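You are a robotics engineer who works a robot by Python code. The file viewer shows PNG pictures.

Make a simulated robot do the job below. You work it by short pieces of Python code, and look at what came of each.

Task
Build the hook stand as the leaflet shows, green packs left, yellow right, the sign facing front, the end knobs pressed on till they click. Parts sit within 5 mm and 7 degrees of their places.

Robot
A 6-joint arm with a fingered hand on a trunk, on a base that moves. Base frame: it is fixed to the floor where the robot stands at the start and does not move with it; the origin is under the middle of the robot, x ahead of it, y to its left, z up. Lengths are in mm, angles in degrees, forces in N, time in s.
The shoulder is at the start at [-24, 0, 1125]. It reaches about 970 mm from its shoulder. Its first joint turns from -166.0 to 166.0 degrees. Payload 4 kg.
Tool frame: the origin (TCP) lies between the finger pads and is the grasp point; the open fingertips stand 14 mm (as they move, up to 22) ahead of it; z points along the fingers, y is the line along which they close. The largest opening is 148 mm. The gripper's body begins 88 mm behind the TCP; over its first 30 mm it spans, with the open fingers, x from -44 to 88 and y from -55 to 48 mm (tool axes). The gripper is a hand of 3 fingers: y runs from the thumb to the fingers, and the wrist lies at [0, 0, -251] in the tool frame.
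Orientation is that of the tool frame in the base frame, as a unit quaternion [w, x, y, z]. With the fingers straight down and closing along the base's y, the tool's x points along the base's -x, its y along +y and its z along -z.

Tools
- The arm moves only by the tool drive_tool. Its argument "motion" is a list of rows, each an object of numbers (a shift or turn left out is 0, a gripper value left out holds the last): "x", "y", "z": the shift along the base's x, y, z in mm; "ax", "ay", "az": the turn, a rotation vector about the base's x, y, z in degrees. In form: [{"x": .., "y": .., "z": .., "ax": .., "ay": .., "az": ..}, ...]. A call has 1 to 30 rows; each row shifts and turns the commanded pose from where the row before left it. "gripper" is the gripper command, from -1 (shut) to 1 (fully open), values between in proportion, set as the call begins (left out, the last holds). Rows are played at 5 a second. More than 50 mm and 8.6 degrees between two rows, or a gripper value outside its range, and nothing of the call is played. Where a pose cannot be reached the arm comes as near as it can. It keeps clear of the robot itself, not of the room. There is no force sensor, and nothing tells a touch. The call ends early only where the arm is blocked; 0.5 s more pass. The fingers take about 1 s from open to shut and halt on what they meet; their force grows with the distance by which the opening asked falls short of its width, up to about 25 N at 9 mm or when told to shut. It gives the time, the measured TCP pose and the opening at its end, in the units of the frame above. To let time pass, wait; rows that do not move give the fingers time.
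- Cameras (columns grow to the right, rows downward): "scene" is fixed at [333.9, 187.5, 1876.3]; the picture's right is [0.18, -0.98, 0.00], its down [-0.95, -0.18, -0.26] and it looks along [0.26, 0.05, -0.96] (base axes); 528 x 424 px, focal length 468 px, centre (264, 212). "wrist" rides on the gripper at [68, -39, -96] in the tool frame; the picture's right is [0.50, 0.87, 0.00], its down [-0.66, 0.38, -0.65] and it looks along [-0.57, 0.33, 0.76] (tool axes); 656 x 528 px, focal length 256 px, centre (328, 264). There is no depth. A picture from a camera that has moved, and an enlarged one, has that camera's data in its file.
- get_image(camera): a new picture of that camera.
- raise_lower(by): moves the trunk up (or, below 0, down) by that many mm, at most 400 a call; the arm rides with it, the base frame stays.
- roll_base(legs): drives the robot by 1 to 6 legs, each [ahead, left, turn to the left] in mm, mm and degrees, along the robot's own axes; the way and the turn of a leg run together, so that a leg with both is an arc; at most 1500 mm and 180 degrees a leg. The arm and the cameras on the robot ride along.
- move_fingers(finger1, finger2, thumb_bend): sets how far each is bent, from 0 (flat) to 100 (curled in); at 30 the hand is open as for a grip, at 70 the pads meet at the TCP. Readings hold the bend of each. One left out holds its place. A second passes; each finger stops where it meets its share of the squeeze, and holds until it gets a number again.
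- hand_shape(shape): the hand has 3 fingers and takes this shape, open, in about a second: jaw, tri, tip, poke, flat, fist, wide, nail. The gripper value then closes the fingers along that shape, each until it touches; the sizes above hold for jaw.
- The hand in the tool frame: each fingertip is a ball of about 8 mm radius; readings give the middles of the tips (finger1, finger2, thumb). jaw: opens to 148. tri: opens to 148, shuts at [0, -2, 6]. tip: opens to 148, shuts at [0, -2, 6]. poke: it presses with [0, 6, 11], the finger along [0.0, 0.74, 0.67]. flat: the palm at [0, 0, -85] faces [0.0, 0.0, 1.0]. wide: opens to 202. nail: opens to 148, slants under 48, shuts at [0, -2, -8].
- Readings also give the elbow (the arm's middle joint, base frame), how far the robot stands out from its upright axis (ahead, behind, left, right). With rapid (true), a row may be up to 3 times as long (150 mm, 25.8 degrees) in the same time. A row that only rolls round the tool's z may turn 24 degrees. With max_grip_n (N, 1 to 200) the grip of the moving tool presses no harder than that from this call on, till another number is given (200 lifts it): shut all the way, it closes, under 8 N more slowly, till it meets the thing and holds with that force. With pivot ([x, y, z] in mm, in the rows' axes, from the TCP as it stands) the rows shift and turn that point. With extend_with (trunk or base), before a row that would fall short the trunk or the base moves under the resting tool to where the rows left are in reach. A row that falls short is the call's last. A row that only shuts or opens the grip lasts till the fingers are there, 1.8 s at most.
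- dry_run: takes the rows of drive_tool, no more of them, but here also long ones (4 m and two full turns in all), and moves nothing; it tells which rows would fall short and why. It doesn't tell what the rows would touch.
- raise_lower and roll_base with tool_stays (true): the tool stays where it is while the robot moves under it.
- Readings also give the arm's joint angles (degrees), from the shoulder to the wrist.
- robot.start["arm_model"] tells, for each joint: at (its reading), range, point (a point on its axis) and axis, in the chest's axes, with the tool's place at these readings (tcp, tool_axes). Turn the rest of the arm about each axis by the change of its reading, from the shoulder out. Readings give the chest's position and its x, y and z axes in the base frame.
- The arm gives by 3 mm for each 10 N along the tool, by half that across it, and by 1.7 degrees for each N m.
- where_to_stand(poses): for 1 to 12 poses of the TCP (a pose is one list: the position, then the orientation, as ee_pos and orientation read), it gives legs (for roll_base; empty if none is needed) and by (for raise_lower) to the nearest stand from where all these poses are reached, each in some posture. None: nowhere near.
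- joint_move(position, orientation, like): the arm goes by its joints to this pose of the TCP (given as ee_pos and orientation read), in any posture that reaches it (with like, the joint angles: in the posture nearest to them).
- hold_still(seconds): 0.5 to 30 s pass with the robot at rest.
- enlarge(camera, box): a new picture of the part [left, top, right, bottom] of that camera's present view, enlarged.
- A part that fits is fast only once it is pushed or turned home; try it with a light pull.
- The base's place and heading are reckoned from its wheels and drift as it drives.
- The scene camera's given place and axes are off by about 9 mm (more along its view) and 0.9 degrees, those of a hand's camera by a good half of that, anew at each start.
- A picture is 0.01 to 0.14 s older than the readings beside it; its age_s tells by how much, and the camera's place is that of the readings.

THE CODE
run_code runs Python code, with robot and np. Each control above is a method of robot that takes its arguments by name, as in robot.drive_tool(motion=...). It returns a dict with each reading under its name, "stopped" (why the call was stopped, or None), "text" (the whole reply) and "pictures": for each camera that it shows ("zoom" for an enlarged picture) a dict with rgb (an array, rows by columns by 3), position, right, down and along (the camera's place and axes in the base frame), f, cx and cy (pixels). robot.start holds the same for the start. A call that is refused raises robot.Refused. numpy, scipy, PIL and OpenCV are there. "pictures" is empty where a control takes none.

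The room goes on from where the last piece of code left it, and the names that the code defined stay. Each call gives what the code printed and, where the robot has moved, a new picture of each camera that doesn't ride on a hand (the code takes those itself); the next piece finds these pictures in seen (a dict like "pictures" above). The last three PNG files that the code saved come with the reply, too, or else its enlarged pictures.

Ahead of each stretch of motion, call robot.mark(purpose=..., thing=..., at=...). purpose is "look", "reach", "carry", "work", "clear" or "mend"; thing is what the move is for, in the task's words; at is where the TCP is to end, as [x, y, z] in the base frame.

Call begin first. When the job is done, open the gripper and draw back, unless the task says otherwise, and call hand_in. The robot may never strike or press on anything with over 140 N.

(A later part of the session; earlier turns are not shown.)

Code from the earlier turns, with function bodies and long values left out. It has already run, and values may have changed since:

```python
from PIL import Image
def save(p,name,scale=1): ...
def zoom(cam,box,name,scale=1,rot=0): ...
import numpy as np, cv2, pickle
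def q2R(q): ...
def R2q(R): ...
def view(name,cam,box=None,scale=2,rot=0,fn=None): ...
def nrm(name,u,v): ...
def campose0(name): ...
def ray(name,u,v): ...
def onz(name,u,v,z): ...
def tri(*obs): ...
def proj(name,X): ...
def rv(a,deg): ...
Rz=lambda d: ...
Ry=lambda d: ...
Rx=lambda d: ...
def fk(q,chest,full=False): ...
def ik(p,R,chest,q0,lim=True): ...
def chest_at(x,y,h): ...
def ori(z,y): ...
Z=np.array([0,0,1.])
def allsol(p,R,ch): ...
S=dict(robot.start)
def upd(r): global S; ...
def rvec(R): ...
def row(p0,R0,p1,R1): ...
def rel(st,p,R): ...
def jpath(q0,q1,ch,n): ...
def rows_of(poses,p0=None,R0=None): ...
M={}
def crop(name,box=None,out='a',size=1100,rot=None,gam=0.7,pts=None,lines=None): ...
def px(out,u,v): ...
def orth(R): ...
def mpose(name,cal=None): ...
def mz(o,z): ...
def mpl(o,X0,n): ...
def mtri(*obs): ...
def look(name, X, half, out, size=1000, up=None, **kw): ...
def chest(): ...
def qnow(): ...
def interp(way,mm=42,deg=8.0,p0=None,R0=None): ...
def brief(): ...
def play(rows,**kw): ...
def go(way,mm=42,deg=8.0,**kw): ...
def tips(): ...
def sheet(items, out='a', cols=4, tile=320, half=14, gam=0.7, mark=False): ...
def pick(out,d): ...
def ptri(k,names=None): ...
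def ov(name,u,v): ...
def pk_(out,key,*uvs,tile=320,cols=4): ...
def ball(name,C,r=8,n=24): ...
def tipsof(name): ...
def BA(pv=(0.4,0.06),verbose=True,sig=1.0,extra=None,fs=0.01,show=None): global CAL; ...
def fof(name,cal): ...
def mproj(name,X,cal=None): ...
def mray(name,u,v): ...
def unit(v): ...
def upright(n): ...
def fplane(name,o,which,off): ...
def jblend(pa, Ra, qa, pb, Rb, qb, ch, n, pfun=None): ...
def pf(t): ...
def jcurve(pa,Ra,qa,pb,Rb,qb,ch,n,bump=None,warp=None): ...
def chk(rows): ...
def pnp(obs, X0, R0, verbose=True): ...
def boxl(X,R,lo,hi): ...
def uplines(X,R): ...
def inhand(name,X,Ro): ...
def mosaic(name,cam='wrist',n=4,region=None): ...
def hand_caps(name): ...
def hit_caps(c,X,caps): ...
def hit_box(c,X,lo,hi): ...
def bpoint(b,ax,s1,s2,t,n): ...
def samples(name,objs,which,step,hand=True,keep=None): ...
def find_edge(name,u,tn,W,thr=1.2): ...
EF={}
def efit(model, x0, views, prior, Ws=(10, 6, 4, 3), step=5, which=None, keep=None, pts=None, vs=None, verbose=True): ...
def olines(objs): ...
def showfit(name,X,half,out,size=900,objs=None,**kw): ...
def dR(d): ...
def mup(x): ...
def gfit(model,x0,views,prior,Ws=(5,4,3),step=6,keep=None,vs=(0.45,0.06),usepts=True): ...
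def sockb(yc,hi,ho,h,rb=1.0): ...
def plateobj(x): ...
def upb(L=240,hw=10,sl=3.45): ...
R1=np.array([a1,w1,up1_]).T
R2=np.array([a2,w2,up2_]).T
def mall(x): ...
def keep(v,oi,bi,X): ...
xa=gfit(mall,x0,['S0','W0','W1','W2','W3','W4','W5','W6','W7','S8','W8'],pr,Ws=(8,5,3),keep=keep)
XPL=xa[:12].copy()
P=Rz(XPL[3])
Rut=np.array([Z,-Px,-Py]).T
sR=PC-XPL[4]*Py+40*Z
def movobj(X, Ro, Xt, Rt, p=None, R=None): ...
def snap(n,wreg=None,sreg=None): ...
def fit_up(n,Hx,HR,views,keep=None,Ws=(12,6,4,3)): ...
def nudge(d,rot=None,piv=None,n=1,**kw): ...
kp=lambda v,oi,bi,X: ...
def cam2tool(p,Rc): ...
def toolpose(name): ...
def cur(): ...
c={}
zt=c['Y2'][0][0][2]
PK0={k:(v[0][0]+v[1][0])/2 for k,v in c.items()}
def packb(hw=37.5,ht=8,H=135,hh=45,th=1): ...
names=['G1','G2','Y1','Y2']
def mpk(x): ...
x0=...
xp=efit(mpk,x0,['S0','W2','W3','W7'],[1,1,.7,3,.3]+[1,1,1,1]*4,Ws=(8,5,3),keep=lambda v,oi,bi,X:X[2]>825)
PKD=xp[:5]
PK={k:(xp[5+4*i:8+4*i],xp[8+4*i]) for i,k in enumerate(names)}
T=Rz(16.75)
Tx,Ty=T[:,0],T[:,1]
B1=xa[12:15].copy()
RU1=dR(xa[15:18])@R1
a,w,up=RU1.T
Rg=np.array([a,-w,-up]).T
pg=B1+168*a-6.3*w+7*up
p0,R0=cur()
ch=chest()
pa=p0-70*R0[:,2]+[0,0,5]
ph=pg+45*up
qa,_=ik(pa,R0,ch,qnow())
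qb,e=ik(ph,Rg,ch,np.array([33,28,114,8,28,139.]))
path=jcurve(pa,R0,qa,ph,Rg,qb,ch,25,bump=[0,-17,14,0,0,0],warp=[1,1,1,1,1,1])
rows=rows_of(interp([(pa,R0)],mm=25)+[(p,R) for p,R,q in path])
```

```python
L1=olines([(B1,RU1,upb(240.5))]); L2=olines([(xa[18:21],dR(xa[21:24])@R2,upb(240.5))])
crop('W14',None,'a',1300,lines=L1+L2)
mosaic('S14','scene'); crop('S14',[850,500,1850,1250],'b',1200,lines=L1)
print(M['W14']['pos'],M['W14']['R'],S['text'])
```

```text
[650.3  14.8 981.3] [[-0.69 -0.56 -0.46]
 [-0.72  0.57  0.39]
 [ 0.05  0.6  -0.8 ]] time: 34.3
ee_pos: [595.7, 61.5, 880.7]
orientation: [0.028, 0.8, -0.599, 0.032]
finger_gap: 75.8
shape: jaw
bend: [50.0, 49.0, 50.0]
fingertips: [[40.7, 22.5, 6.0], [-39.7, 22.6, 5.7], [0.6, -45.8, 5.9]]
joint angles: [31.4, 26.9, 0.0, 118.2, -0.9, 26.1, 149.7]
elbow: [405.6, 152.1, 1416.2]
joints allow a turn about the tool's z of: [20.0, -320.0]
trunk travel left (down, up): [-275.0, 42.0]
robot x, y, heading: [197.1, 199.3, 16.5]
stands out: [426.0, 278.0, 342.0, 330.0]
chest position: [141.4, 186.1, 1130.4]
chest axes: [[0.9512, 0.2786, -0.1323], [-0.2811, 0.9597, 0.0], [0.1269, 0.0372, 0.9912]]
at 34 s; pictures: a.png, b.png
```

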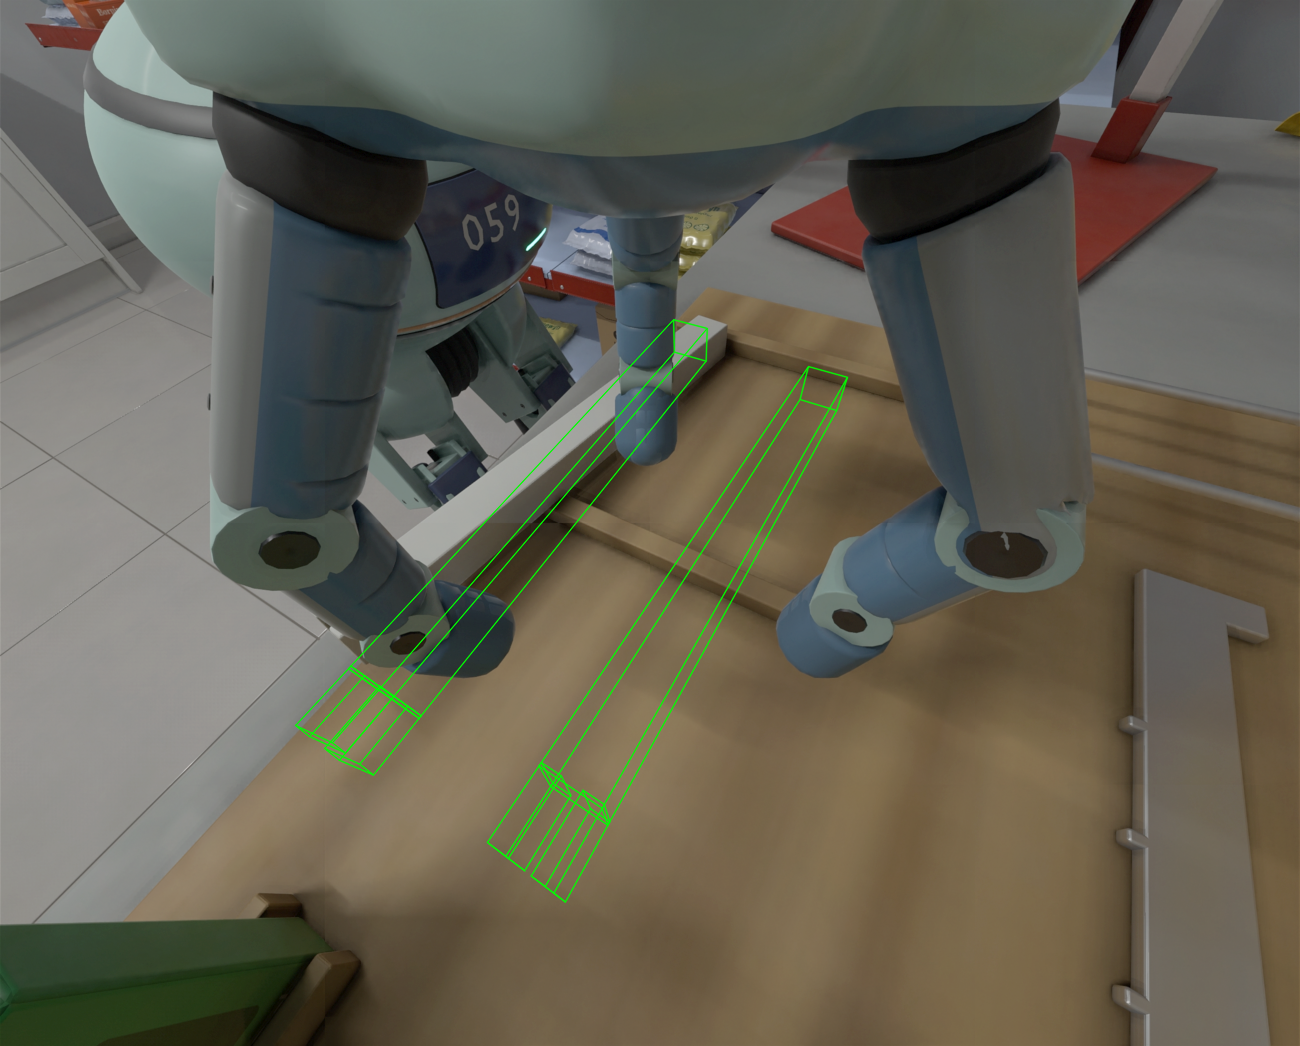

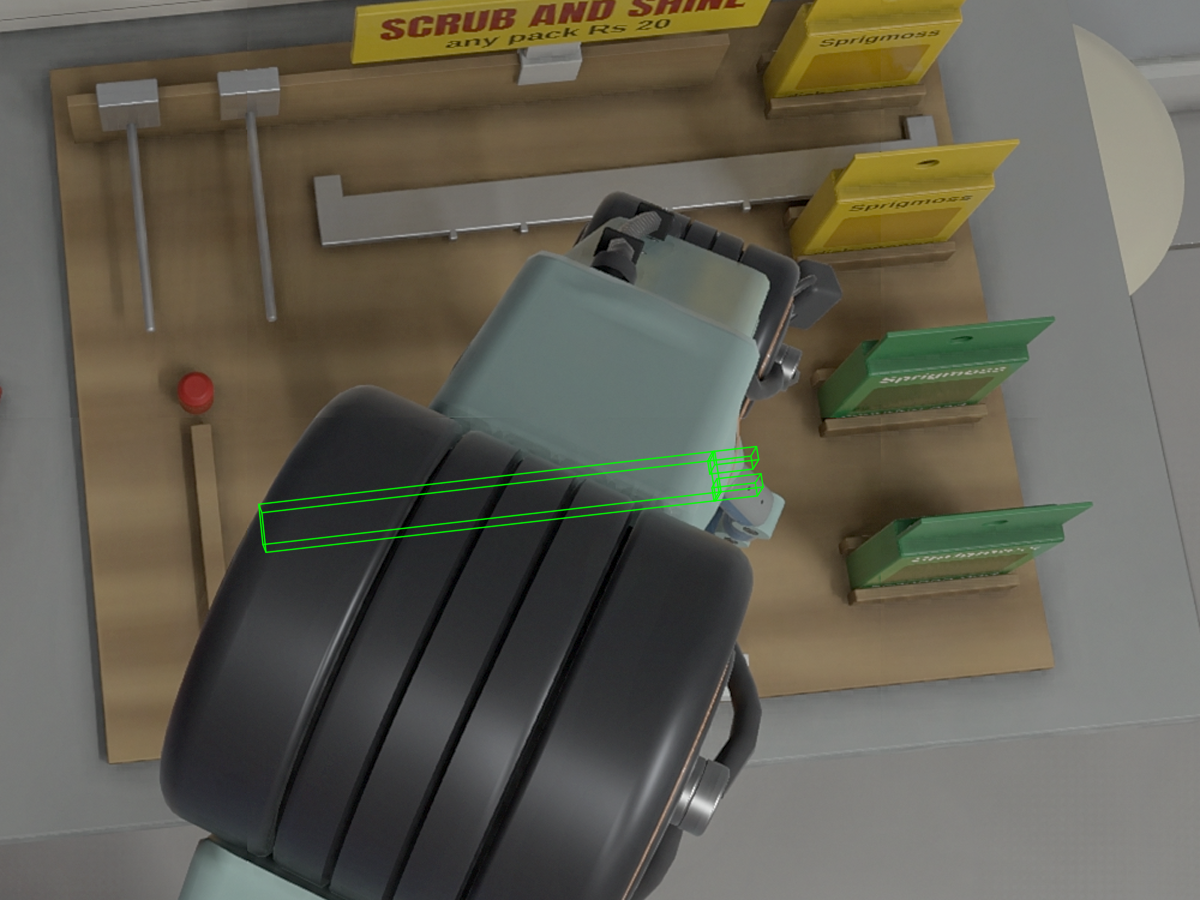

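```python
crop('W14',[1100,700,2050,1530],'a',1300,gam=.6)
o=px('b',735,680); crop('S14',[o[1]-60,o[2]-60,o[1]+60,o[2]+60],'b',700,gam=.6)
d=cv2.absdiff(M['S14']['img'],M['S0']['img']).max(2); Image.fromarray(np.clip(d*4,0,255).astype(np.uint8)).resize((1056,848)).save('c.png')
```

```text
at 34 s; pictures: a.png, b.png, c.png
```

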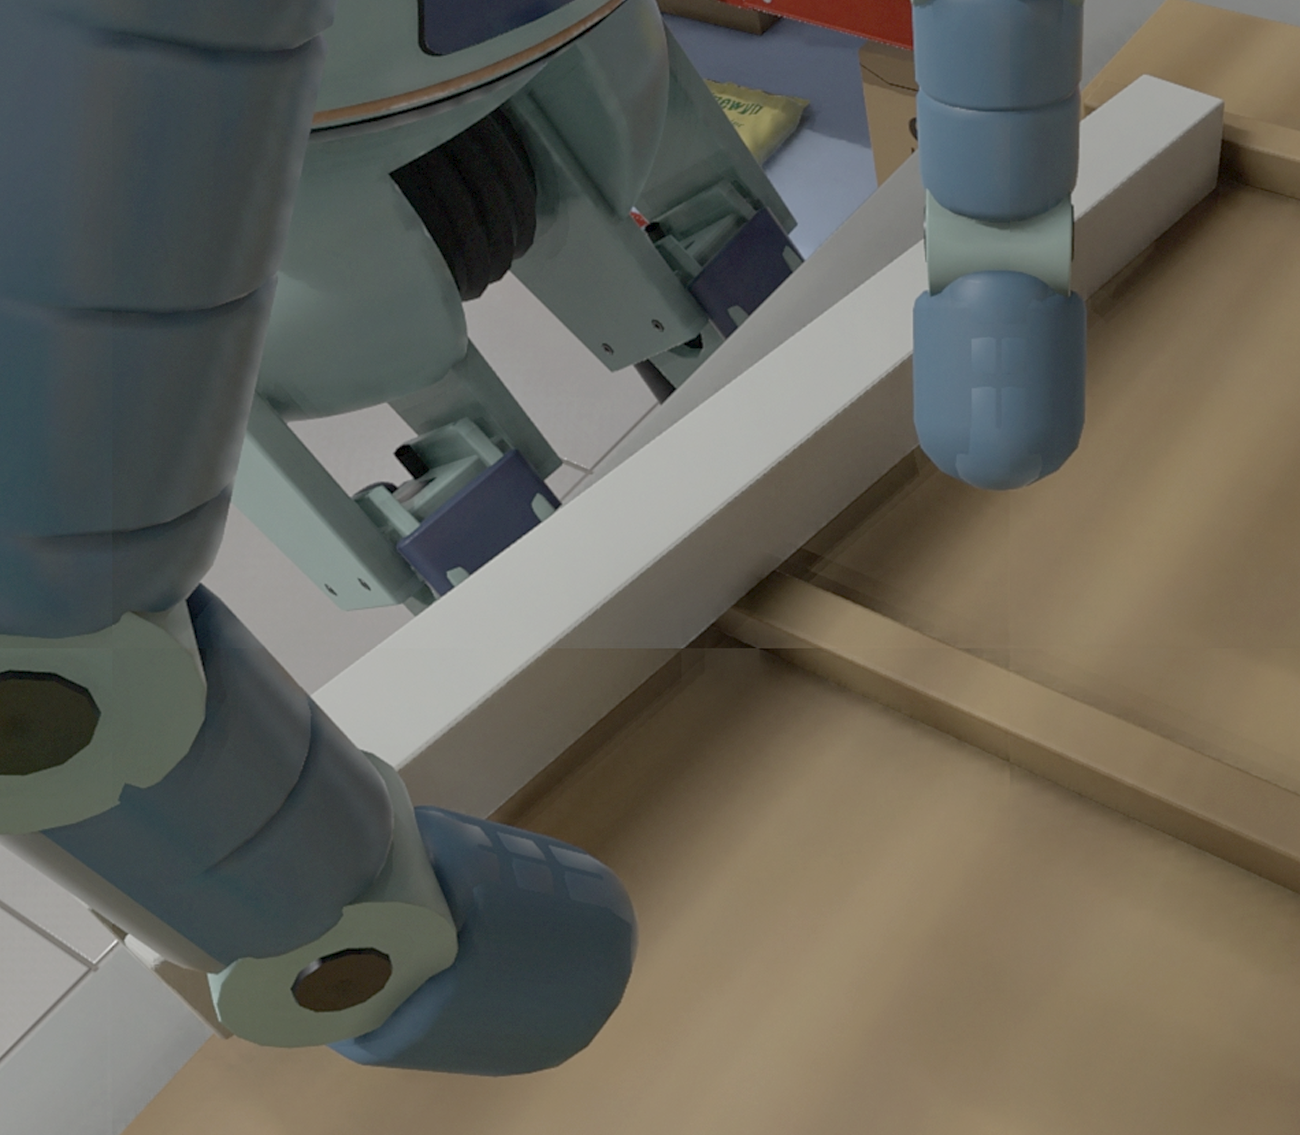

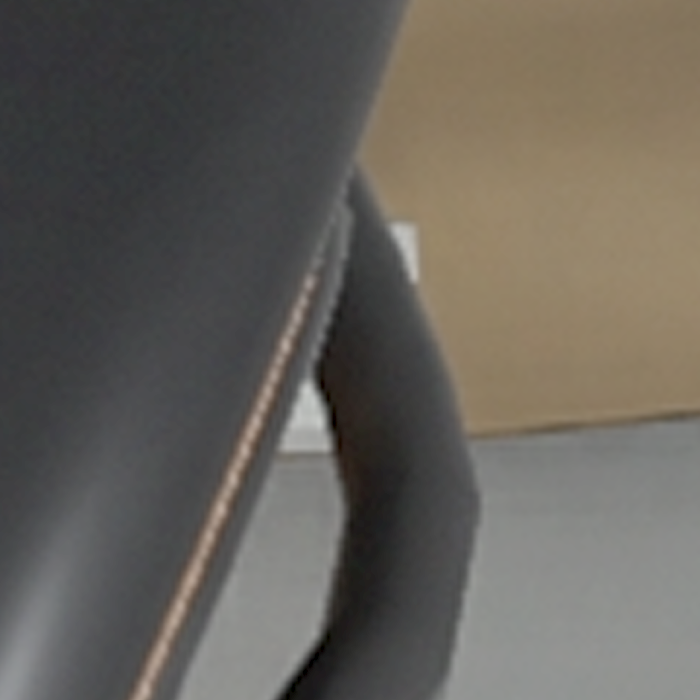

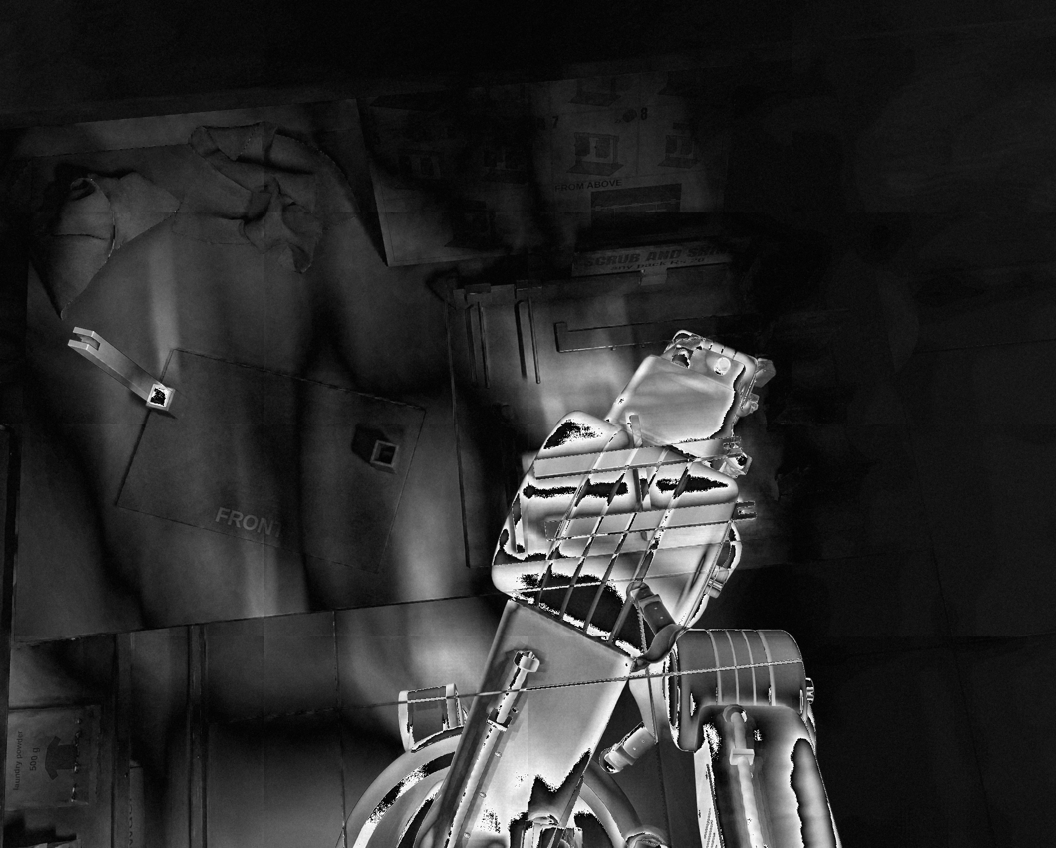

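```python
o=[([0,-10,10],px('a',1145,74)),([0,10,10],px('a',1223,101)),([0,10,-10],px('a',1217,188)),([240.5,10,10],px('a',158,967)),([240.5,10,-10],px('a',228,1037)),([240.5,10,10],px('b',416,223))]
Xn,Rn=pnp(o,np.array([490,200,816.]),RU1); print(Xn,Rn)
mod=lambda x:[(x[:3],dR(x[3:6])@Rn,upb(240.5)),plateobj(XPL)]
x=efit(mod,np.r_[Xn,0,0,0],['W14'],[2,2,2,2,2,2],Ws=(8,5,3),vs=(.45,.06),step=4,pts=[(0,*o[-1])])
Xn,Rn=x[:3],dR(x[3:6])@Rn; print(Xn,Rn,np.degrees(np.arcsin(Rn[2,0])),np.degrees(np.arctan2(Rn[1,0],Rn[0,0])),Xn+240*Rn[:,0])
showfit('W14',Xn+140*Rn[:,0],110,'a',1200,gam=.6)
crop('S0',[850,800,1850,1250],'b',1200,lines=olines(EF['objs'][:1]));
```

```text
res [ 0.8  1.6 -2.5 -0.6  1.9 -0.9  0.8  1.5 -1.  -1.8 -0.2  0.8]
[480.3  215.12 815.49] [[ 0.18  0.98  0.01]
 [-0.98  0.18  0.08]
 [ 0.08 -0.02  1.  ]]
x [482.16 215.67 816.31   0.52  -1.47  -0.17] 
sd [0.29 0.34 0.32 0.2  0.82 0.13]
   W14 53 med 0.14 [ 0.69  0.22  0.29  0.01 -0.   -0.17]
[482.16 215.67 816.31] [[ 0.18  0.98 -0.02]
 [-0.98  0.18  0.07]
 [ 0.07  0.    1.  ]] 4.117095096151303 -79.77518014762835 [524.65 -19.91 833.54]
at 34 s; pictures: a.png, b.png
```

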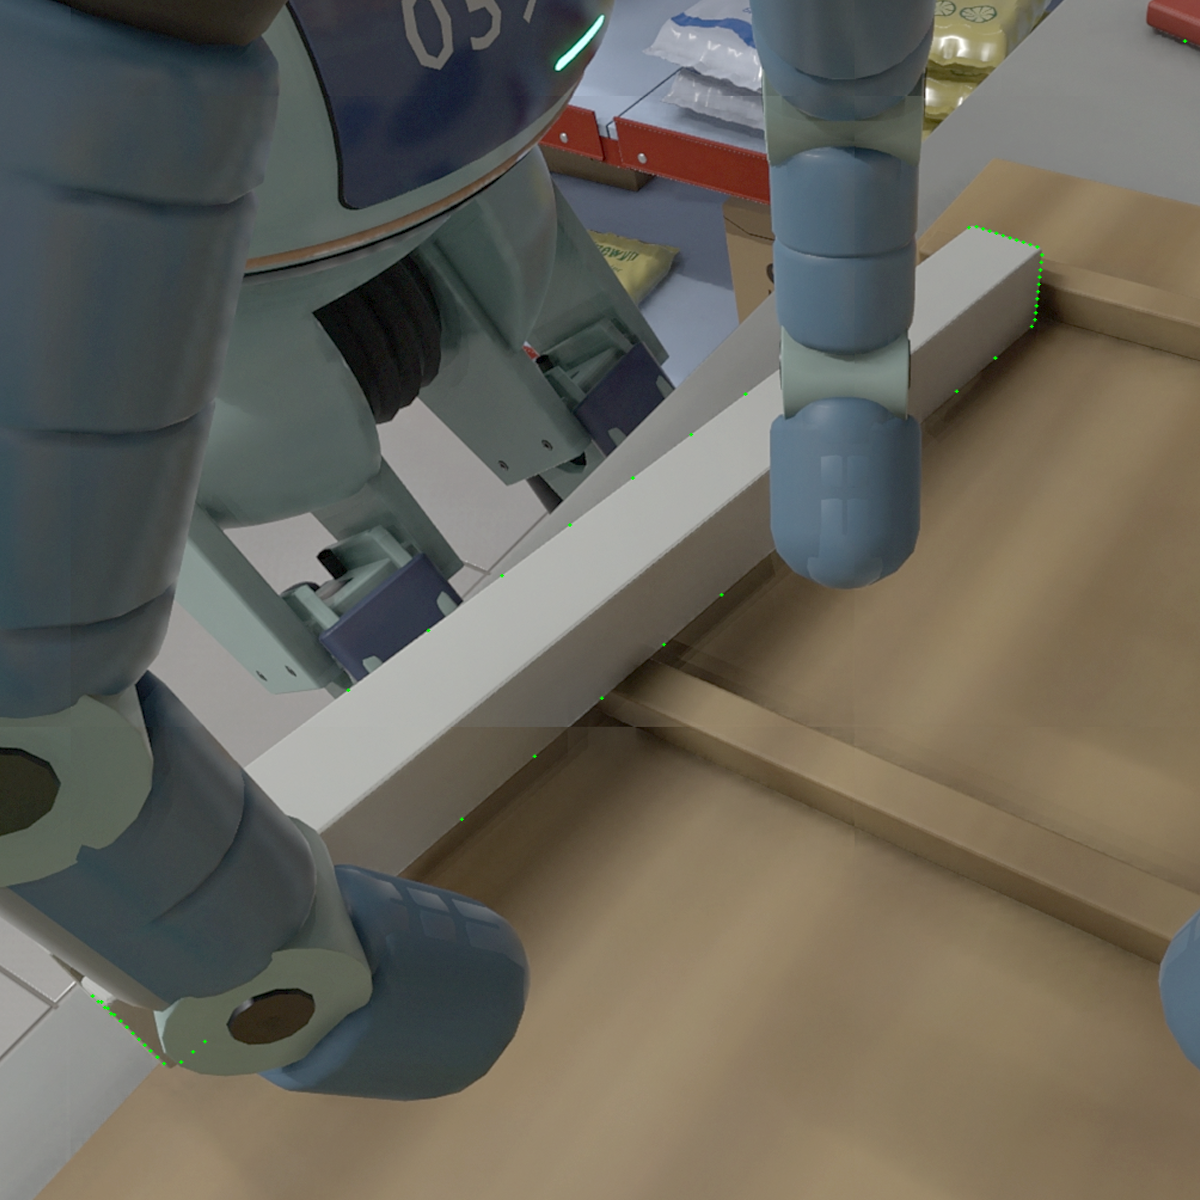

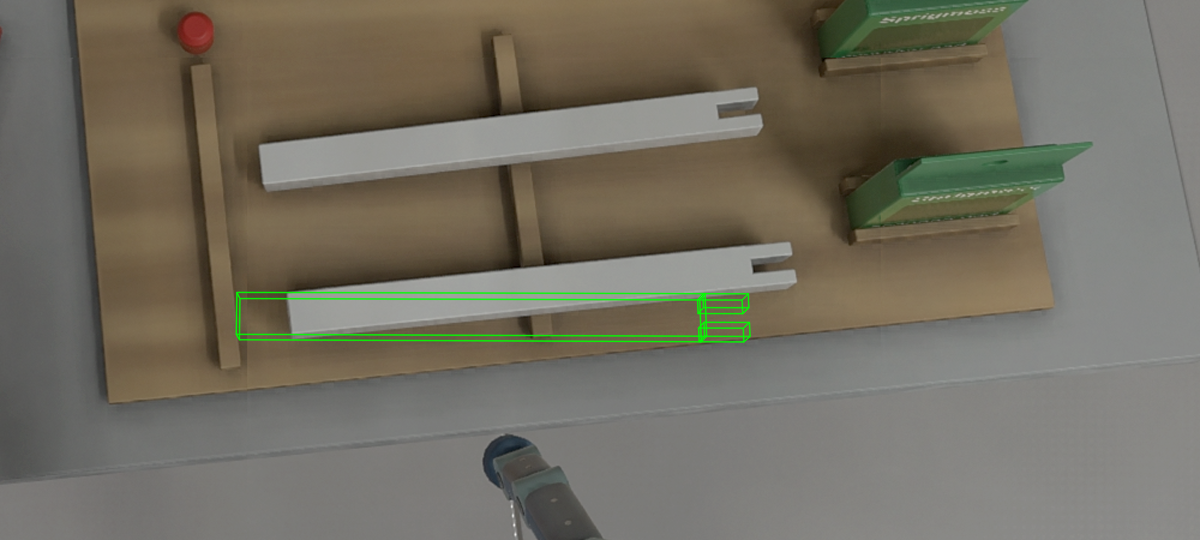

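```python
a=Rn[:,0]; w=unit(np.cross(Z,a)); up=np.cross(a,w); Rn=np.array([a,w,up]).T
Rg=np.array([a,-w,-up]).T; pg=Xn+168*a-6.3*w+7*up; print(pg)
robot.mark(purpose='reach',thing='upright',at=pg.round().tolist())
go([(pg+38*up,Rg)],mm=25)
mosaic('W15')
mod=lambda x:[(x[:3],dR(x[3:6])@Rn,upb(240.5)),plateobj(XPL)]
x=efit(mod,np.r_[Xn,0,0,0],['W14','W15'],[2,2,2,2,2,2],Ws=(10,5,3),vs=(.45,.06),step=4)
showfit('W15',Xn+170*Rn[:,0],90,'a',1000,gam=.6);
```

```text
[505.61  50.14 835.35]
t 35.6 p [506.81  52.83 872.48] z [0.021, -0.067, -0.998] y [-0.983, -0.181, -0.009] gap 75.8 q [ 36.9  21.6 133.9   5.   16.  144.7] stop None
x [482.54 215.65 815.94   0.2   -0.56   0.08] 
sd [0.15 0.27 0.21 0.11 0.2  0.04]
   W14 53 med 0.16 [ 1.16  0.25 -0.14  0.05 -0.04 -0.11]
   W15 119 med 0.27 [-0.13  0.14  0.53  0.04 -0.02 -0.16]
at 36 s; pictures: scene, a.png
```

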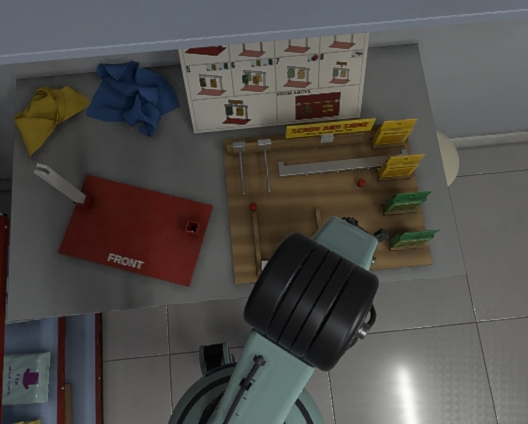

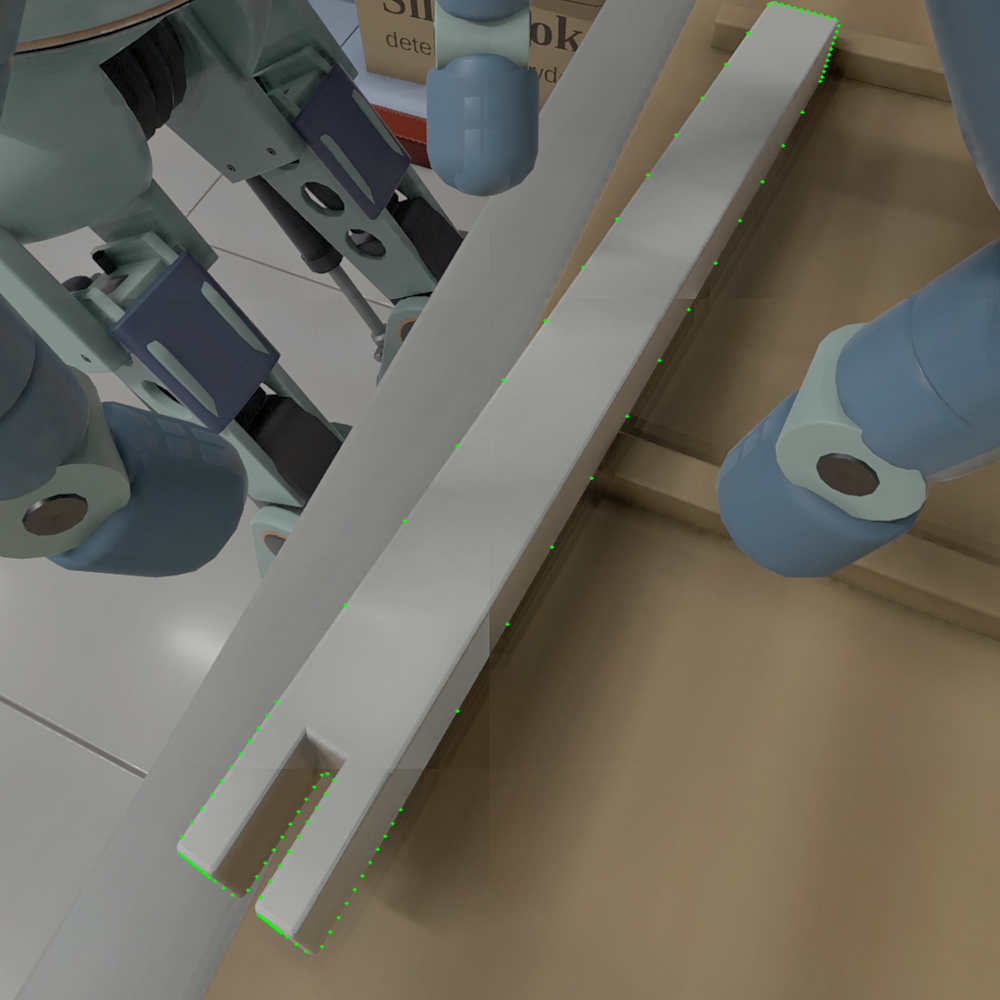

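```python
Xn,Rn=x[:3],dR(x[3:6])@Rn; a=Rn[:,0]; w=unit(np.cross(Z,a)); up=np.cross(a,w); Rn=np.array([a,w,up]).T
Rg=np.array([a,-w,-up]).T; pg=Xn+165*a-6.3*w+7*up
go([(pg,Rg)],mm=20)
G=lambda op: op/74-1
r=upd(robot.drive_tool(motion=[{}],gripper=G(20))); brief(); print(S['fingertips'],S['bend'])
robot.mark(purpose='carry',thing='upright',at=[541,382,975])
go([(cur()[0]+[0,0,80],cur()[1])],mm=27); print(S['fingertips'],S['bend'])
mosaic('W16'); crop('W16',None,'a',1300);
```

```text
t 36.5 p [505.45  52.46 836.62] z [0.012, -0.07, -0.997] y [-0.985, -0.172, 0.0] gap 75.8 q [ 36.4  27.7 133.3   5.2  10.9 145.4] stop None
t 38.2 p [505.58  52.38 836.22] z [0.012, -0.07, -0.997] y [-0.985, -0.172, 0.0] gap 24.2 q [ 36.4  27.8 133.3   5.2  10.8 145.3] stop None
[[6.9, 9.6, 1.3], [-6.3, 9.3, 1.6], [0.4, -21.1, 6.1]] [71.0, 71.0, 63.0]
t 39.3 p [504.4   53.4  915.16] z [0.012, -0.071, -0.997] y [-0.985, -0.171, 0.0] gap 22.9 q [ 37.3  14.8 133.5   2.6  23.6 147.2] stop None
[[7.9, 10.1, 3.8], [-10.4, 9.5, 2.3], [-0.2, -22.4, 7.2]] [70.0, 68.0, 63.0]
at 39 s; pictures: scene, a.png
```

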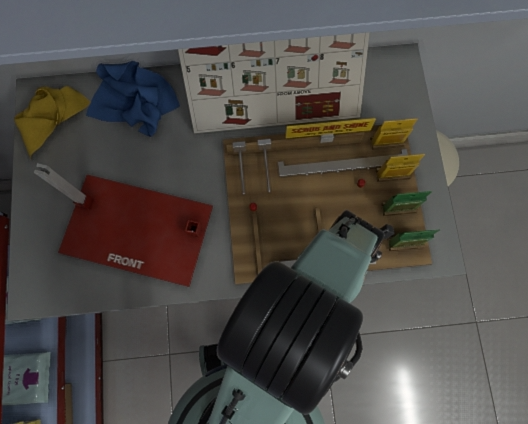

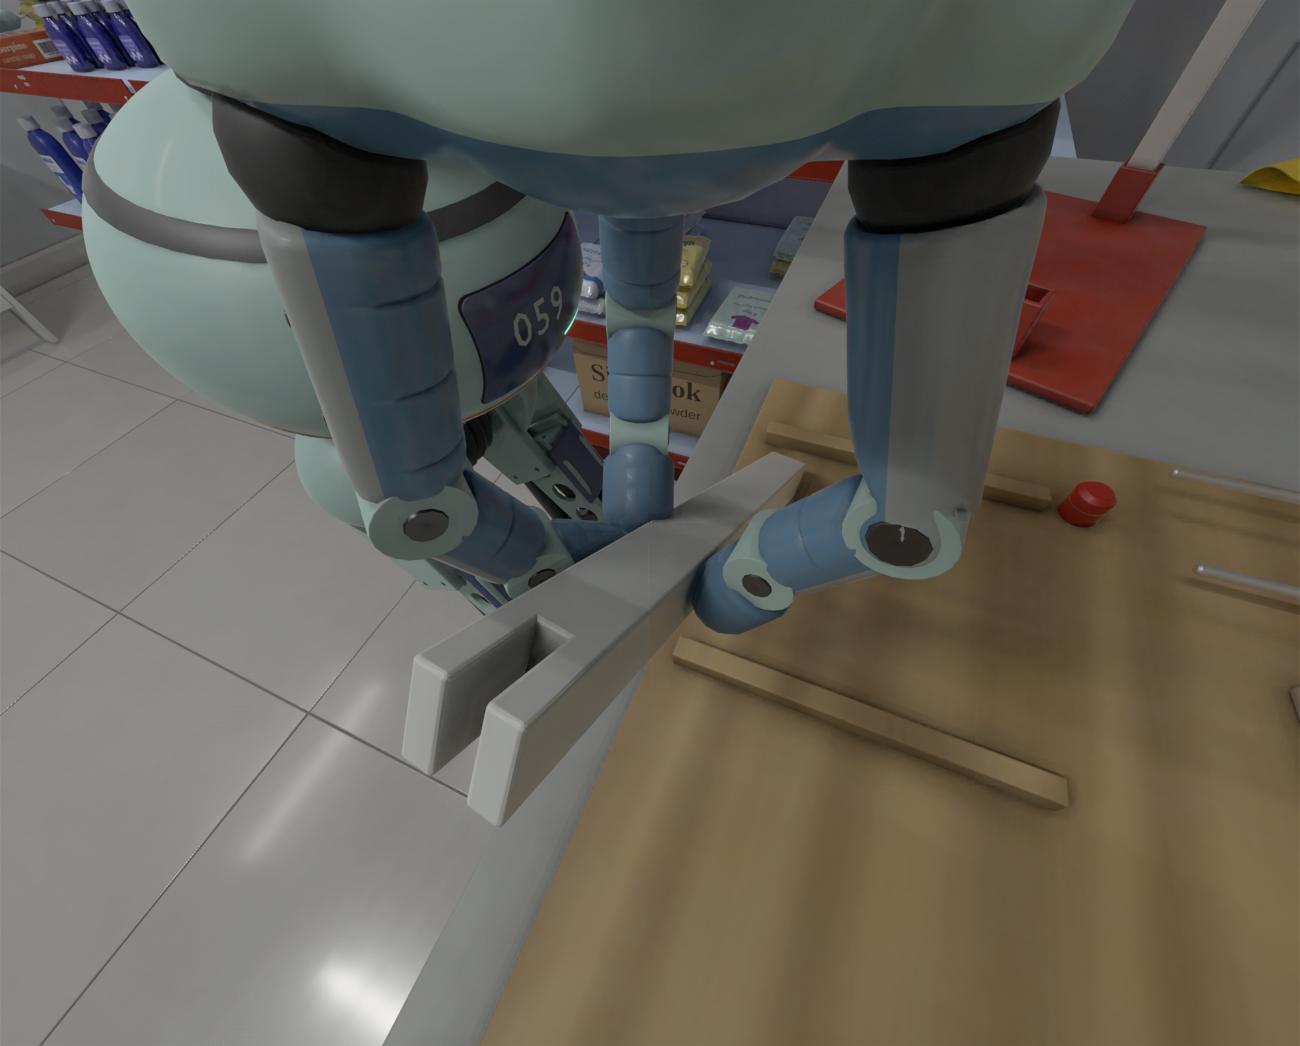

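```python
r=upd(robot.drive_tool(motion=[{}],gripper=-1)); brief(); print(S['fingertips'],S['bend'])
mosaic('W17')
o=[([240,-10,10],ov('W17',414,657)),([240,-3.5,10],ov('W17',448,676)),([240,3.5,10],ov('W17',488,702)),([240,10,10],ov('W17',525,726)),([240,10,-10],ov('W17',500,826)),([240,-3.5,-10],ov('W17',432,776)),([240,-10,-10],ov('W17',402,755)),([220,-3.5,10],ov('W17',538,617)),([220,3.5,10],ov('W17',574,636)),([0,-10,10],ov('W17',774,451)),([0,10,10],ov('W17',806,465))]
Xu,Ru=pnp(o,Xn+[0,-20,0],Rn); Hx,HR=inhand('W17',Xu,Ru)
Xu,Ru=fit_up('17',Hx,HR,['W17'],Ws=(14,8,4,3)); Hx,HR=inhand('W17',Xu,Ru); print(Xu,np.degrees(np.arcsin(Ru[2,0])),Hx,HR)
showfit('W17',Xu+190*Ru[:,0],60,'a',1100,gam=.6);
```

```text
t 40.0 p [504.34  53.41 914.9 ] z [0.011, -0.07, -0.997] y [-0.985, -0.171, 0.001] gap 22.7 q [ 37.3  14.9 133.4   2.7  23.7 147. ] stop None
[[4.2, 9.2, 1.4], [-6.5, 8.8, 0.7], [-0.5, -20.8, 5.6]] [71.0, 71.0, 63.0]
res [-1.5  6.5 -1.3 -0.3  1.4  0.5 -1.1 -1.9 -1.7 -3.8 -1.5 -1.3 -0.9  2.3  0.8 -1.2  6.8 -0.9  2.6 -0.6 -2.6  1.3]
x [485.2  187.84 813.83  -0.47   0.71  -1.15] 
sd [0.23 0.37 0.29 0.07 0.23 0.15]
   W17 110 med 0.55 [-0.12  0.21  0.37  0.08  0.04 -0.2 ]
[485.2  187.84 813.83] 34.28876072162603 [-141.94   -3.8    91.91] [[ 0.86  0.01 -0.5 ]
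 [-0.01 -1.   -0.05]
 [-0.5   0.05 -0.86]]
at 40 s; pictures: scene, a.png
```

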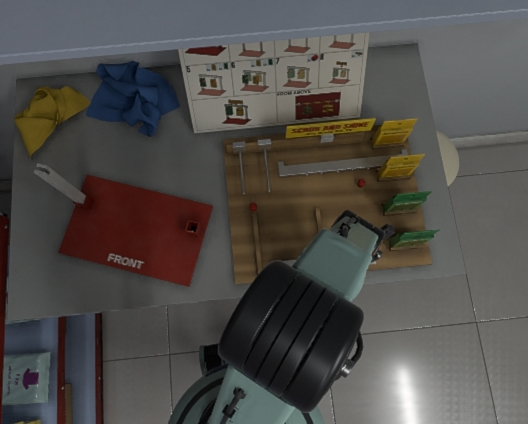

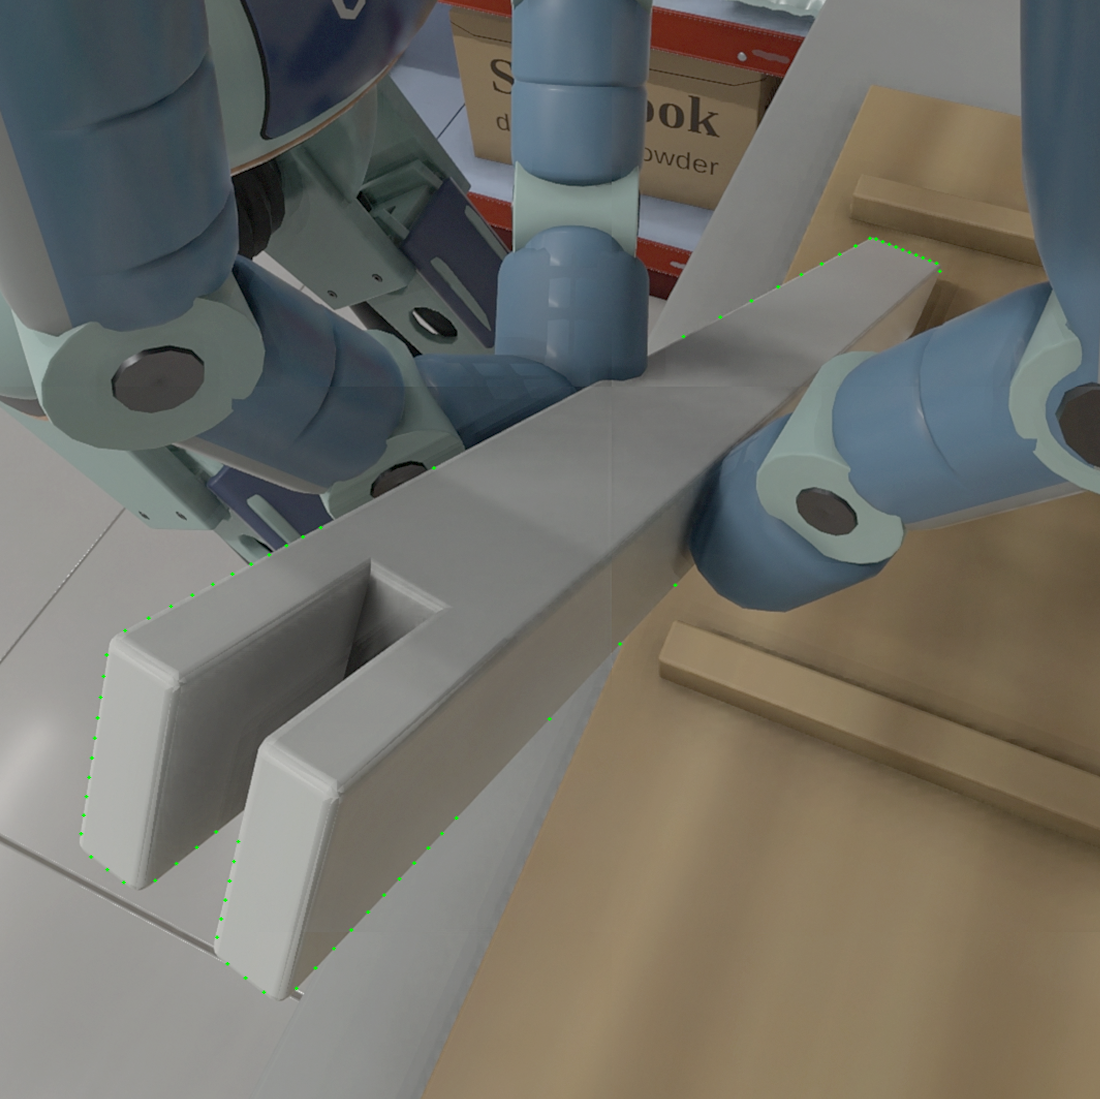

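```python
Rp=Rut@HR.T; ph=sR+[0,0,35]-Rp@Hx; print(ph,Rp[:,2])
p0,R0=cur(); ch=chest(); pa=p0+[25,0,75]
qa,_=ik(pa,R0,ch,qnow()); qb,e=ik(ph,Rp,ch,np.array([20,10,130,-95,-55,110.])); print(qa,qb,e)
path=jcurve(pa,R0,qa,ph,Rp,qb,ch,24,bump=[0,-3,3,0,0,0],warp=[1,1,1,1,1,1])
for p,R,q in path[1::2]: print(p.round(),'u',round(p@Tx),'end',(p+R@Hx).round(),'end45',(p+R@[-119,-4,120]).round(),'wrist',(p-251*R[:,2]).round(),q.round())
rows=rows_of(interp([(p0+[0,0,25],R0),(pa,R0)],mm=30)+[(p,R) for p,R,q in path]); chk(rows)
```

```text
[ 540.94  380.68 1051.64] [ 0.    0.86 -0.5 ]
[ 37.03   7.75 126.22   1.64  37.97 148.47] [  21.54   14.12  129.72 -108.16  -68.41  121.9 ] 3.2155493553843715e-13
[555.  33. 992.] u 541 end [520. 146. 871.] end45 [531. 120. 849.] wrist [ 525.   80. 1237.] [ 36.   8. 127.  -8.  29. 146.]
[585.  24. 999.] u 568 end [540. 114. 863.] end45 [559.  89. 845.] wrist [ 523.   89. 1233.] [ 34.   7. 128. -17.  20. 144.]
[ 619.   29. 1008.] u 601 end [567.  95. 861.] end45 [593.  73. 847.] wrist [ 521.   98. 1229.] [ 33.   7. 129. -26.  11. 142.]
[ 650.   49. 1018.] u 637 end [599.  90. 863.] end45 [630.  74. 853.] wrist [ 520.  106. 1225.] [ 32.   7. 130. -35.   3. 140.]
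[ 677.   81. 1028.] u 671 end [630. 102. 867.] end45 [665.  93. 860.] wrist [ 519.  114. 1221.] [ 31.   8. 131. -44.  -6. 137.]
[ 694.  124. 1035.] u 701 end [656. 128. 871.] end45 [692. 128. 866.] wrist [ 520.  121. 1216.] [ 29.   8. 131. -53. -15. 135.]
[ 700.  174. 1041.] u 721 end [673. 167. 874.] end45 [708. 176. 872.] wrist [ 522.  128. 1211.] [ 28.   9. 131. -62. -24. 133.]
[ 693.  227. 1043.] u 729 end [676. 214. 876.] end45 [708. 233. 875.] wrist [ 524.  135. 1205.] [ 27.   9. 131. -72. -33. 131.]
[ 672.  279. 1045.] u 724 end [664. 265. 876.] end45 [690. 291. 877.] wrist [ 528.  142. 1199.] [ 25.  10. 131. -81. -42. 129.]
[ 638.  324. 1046.] u 704 end [636. 315. 877.] end45 [654. 346. 879.] wrist [ 532.  149. 1192.] [ 24.  12. 131. -90. -51. 126.]
[ 593.  359. 1048.] u 671 end [592. 357. 878.] end45 [601. 392. 882.] wrist [ 536.  157. 1185.] [ 23.  13. 130. -99. -60. 124.]
[ 541.  381. 1052.] u 628 end [535. 388. 883.] end45 [535. 424. 888.] wrist [ 541.  164. 1178.] [  22.   14.  130. -108.  -68.  122.]
27 rows; max 28.5 7.6
every row is in reach
fingertips at the last pose, as now bent (base frame): [[550.0, 383.0, 1056.0], [550.0, 378.0, 1047.0], [520.0, 386.0, 1050.0]]
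at 40 s; pictures: scene
```

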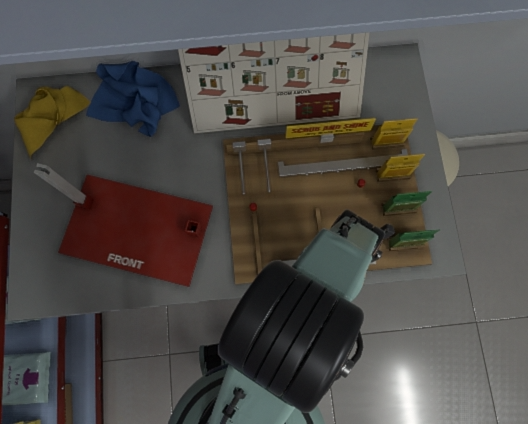

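```python
path=jcurve(pa,R0,qa,ph,Rp,qb,ch,24,bump=[0,-6,4,0,0,0])
rows=rows_of(interp([(p0+[0,0,25],R0),(pa,R0)],mm=30)+[(p,R) for p,R,q in path])
play(rows); print(S['fingertips'])
snap('18',None,[132,106,264,318])
crop('W18',None,'a',1300);
```

```text
t 45.9 p [ 541.17  380.61 1052.68] z [0.005, 0.863, -0.506] y [1.0, -0.011, -0.009] gap 22.2 q [  21.4   13.6  129.9 -108.   -68.3  122.1] stop None
[[3.3, 10.6, 0.7], [-6.1, 9.7, 0.8], [0.0, -20.2, 6.1]]
at 46 s; pictures: scene, a.png
```

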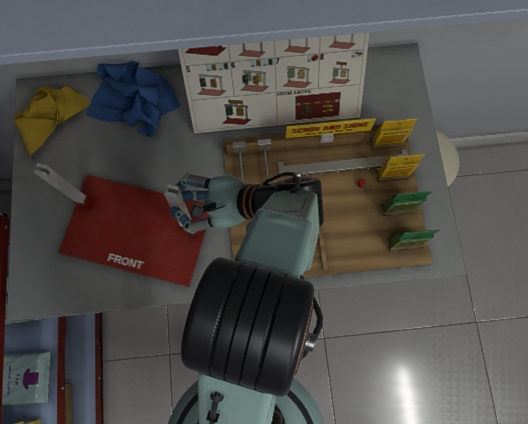

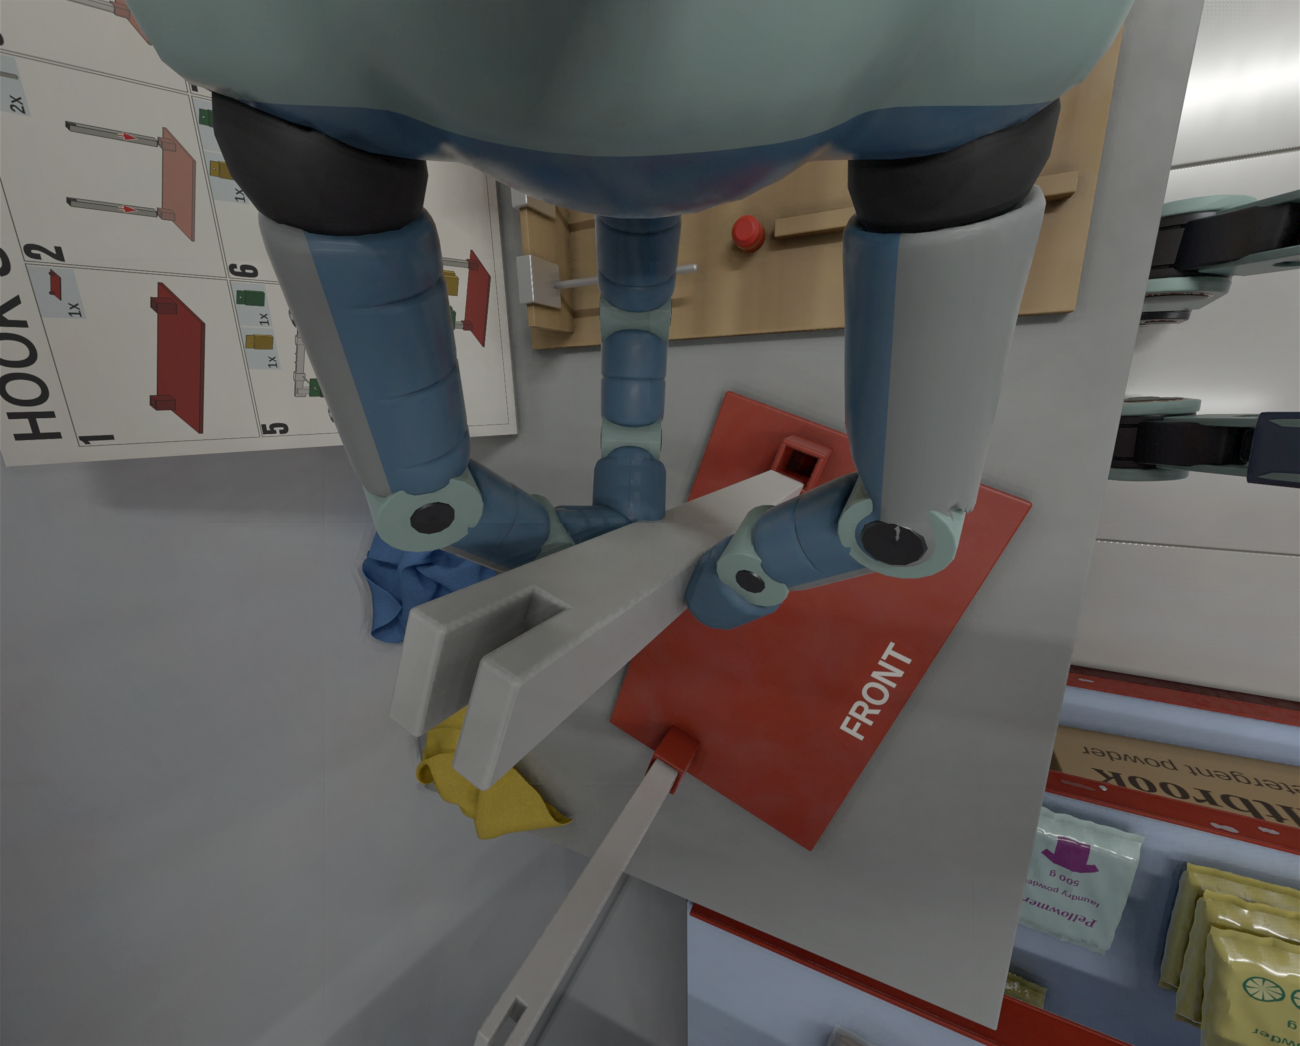

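```python
o=[([240,-10,10],ov('W18',411,606)),([240,-3.5,10],ov('W18',447,629)),([240,3.5,10],ov('W18',483,657)),([240,10,10],ov('W18',521,682)),([240,10,-10],ov('W18',484,792)),([240,-3.5,-10],ov('W18',418,738)),([240,-10,-10],ov('W18',389,714)),([220,-3.5,10],ov('W18',533,589)),([220,3.5,10],ov('W18',570,608)),([0,-10,10],ov('W18',773,470)),([0,10,10],ov('W18',803,483))]
Xu,Ru=pnp(o,sR+[0,0,35],Rut); Hx,HR=inhand('W18',Xu,Ru)
Xu,Ru=fit_up('18',Hx,HR,['W18','S18'],Ws=(14,8,4,3),keep=lambda v,oi,bi,X: v[0]=='W' or (oi==0 and X[2]>1080)); Hx,HR=inhand('W18',Xu,Ru)
print('end - socket (plate axes)',P.T@(Xu-sR),'rot',P.T@rvec(Ru@Rut.T),Hx)
showfit('W18',Xu+190*Ru[:,0],55,'a',1100,gam=.6); showfit('S18',Xu+150*Ru[:,0],70,'b',900,gam=.6);
```

```text
res [-2.4 -0.8  3.7 -1.4  0.2  1.3  1.5 -1.5 -1.6 -0.6 -0.5  0.3  0.5  0.6 -6.   2.6  3.6  0.6  4.   1.4 -2.8 -2.3]
x [534.44 397.83 882.82  -0.03  -0.12   1.2 ] 
sd [0.21 0.15 0.21 0.05 0.06 0.26]
   W18 155 med 0.22 [-0.27 -0.11 -0.81 -0.14  0.   -0.05]
   S18 36 med 0.19 [ 0.02 -0.09 -0.02 -0.02 -0.01 -0.  ]
end - socket (plate axes) [-1.33  9.33 35.04] rot [ 3.33  0.74 -0.2 ] [-136.67   -5.17  100.93]
at 46 s; pictures: a.png, b.png
```

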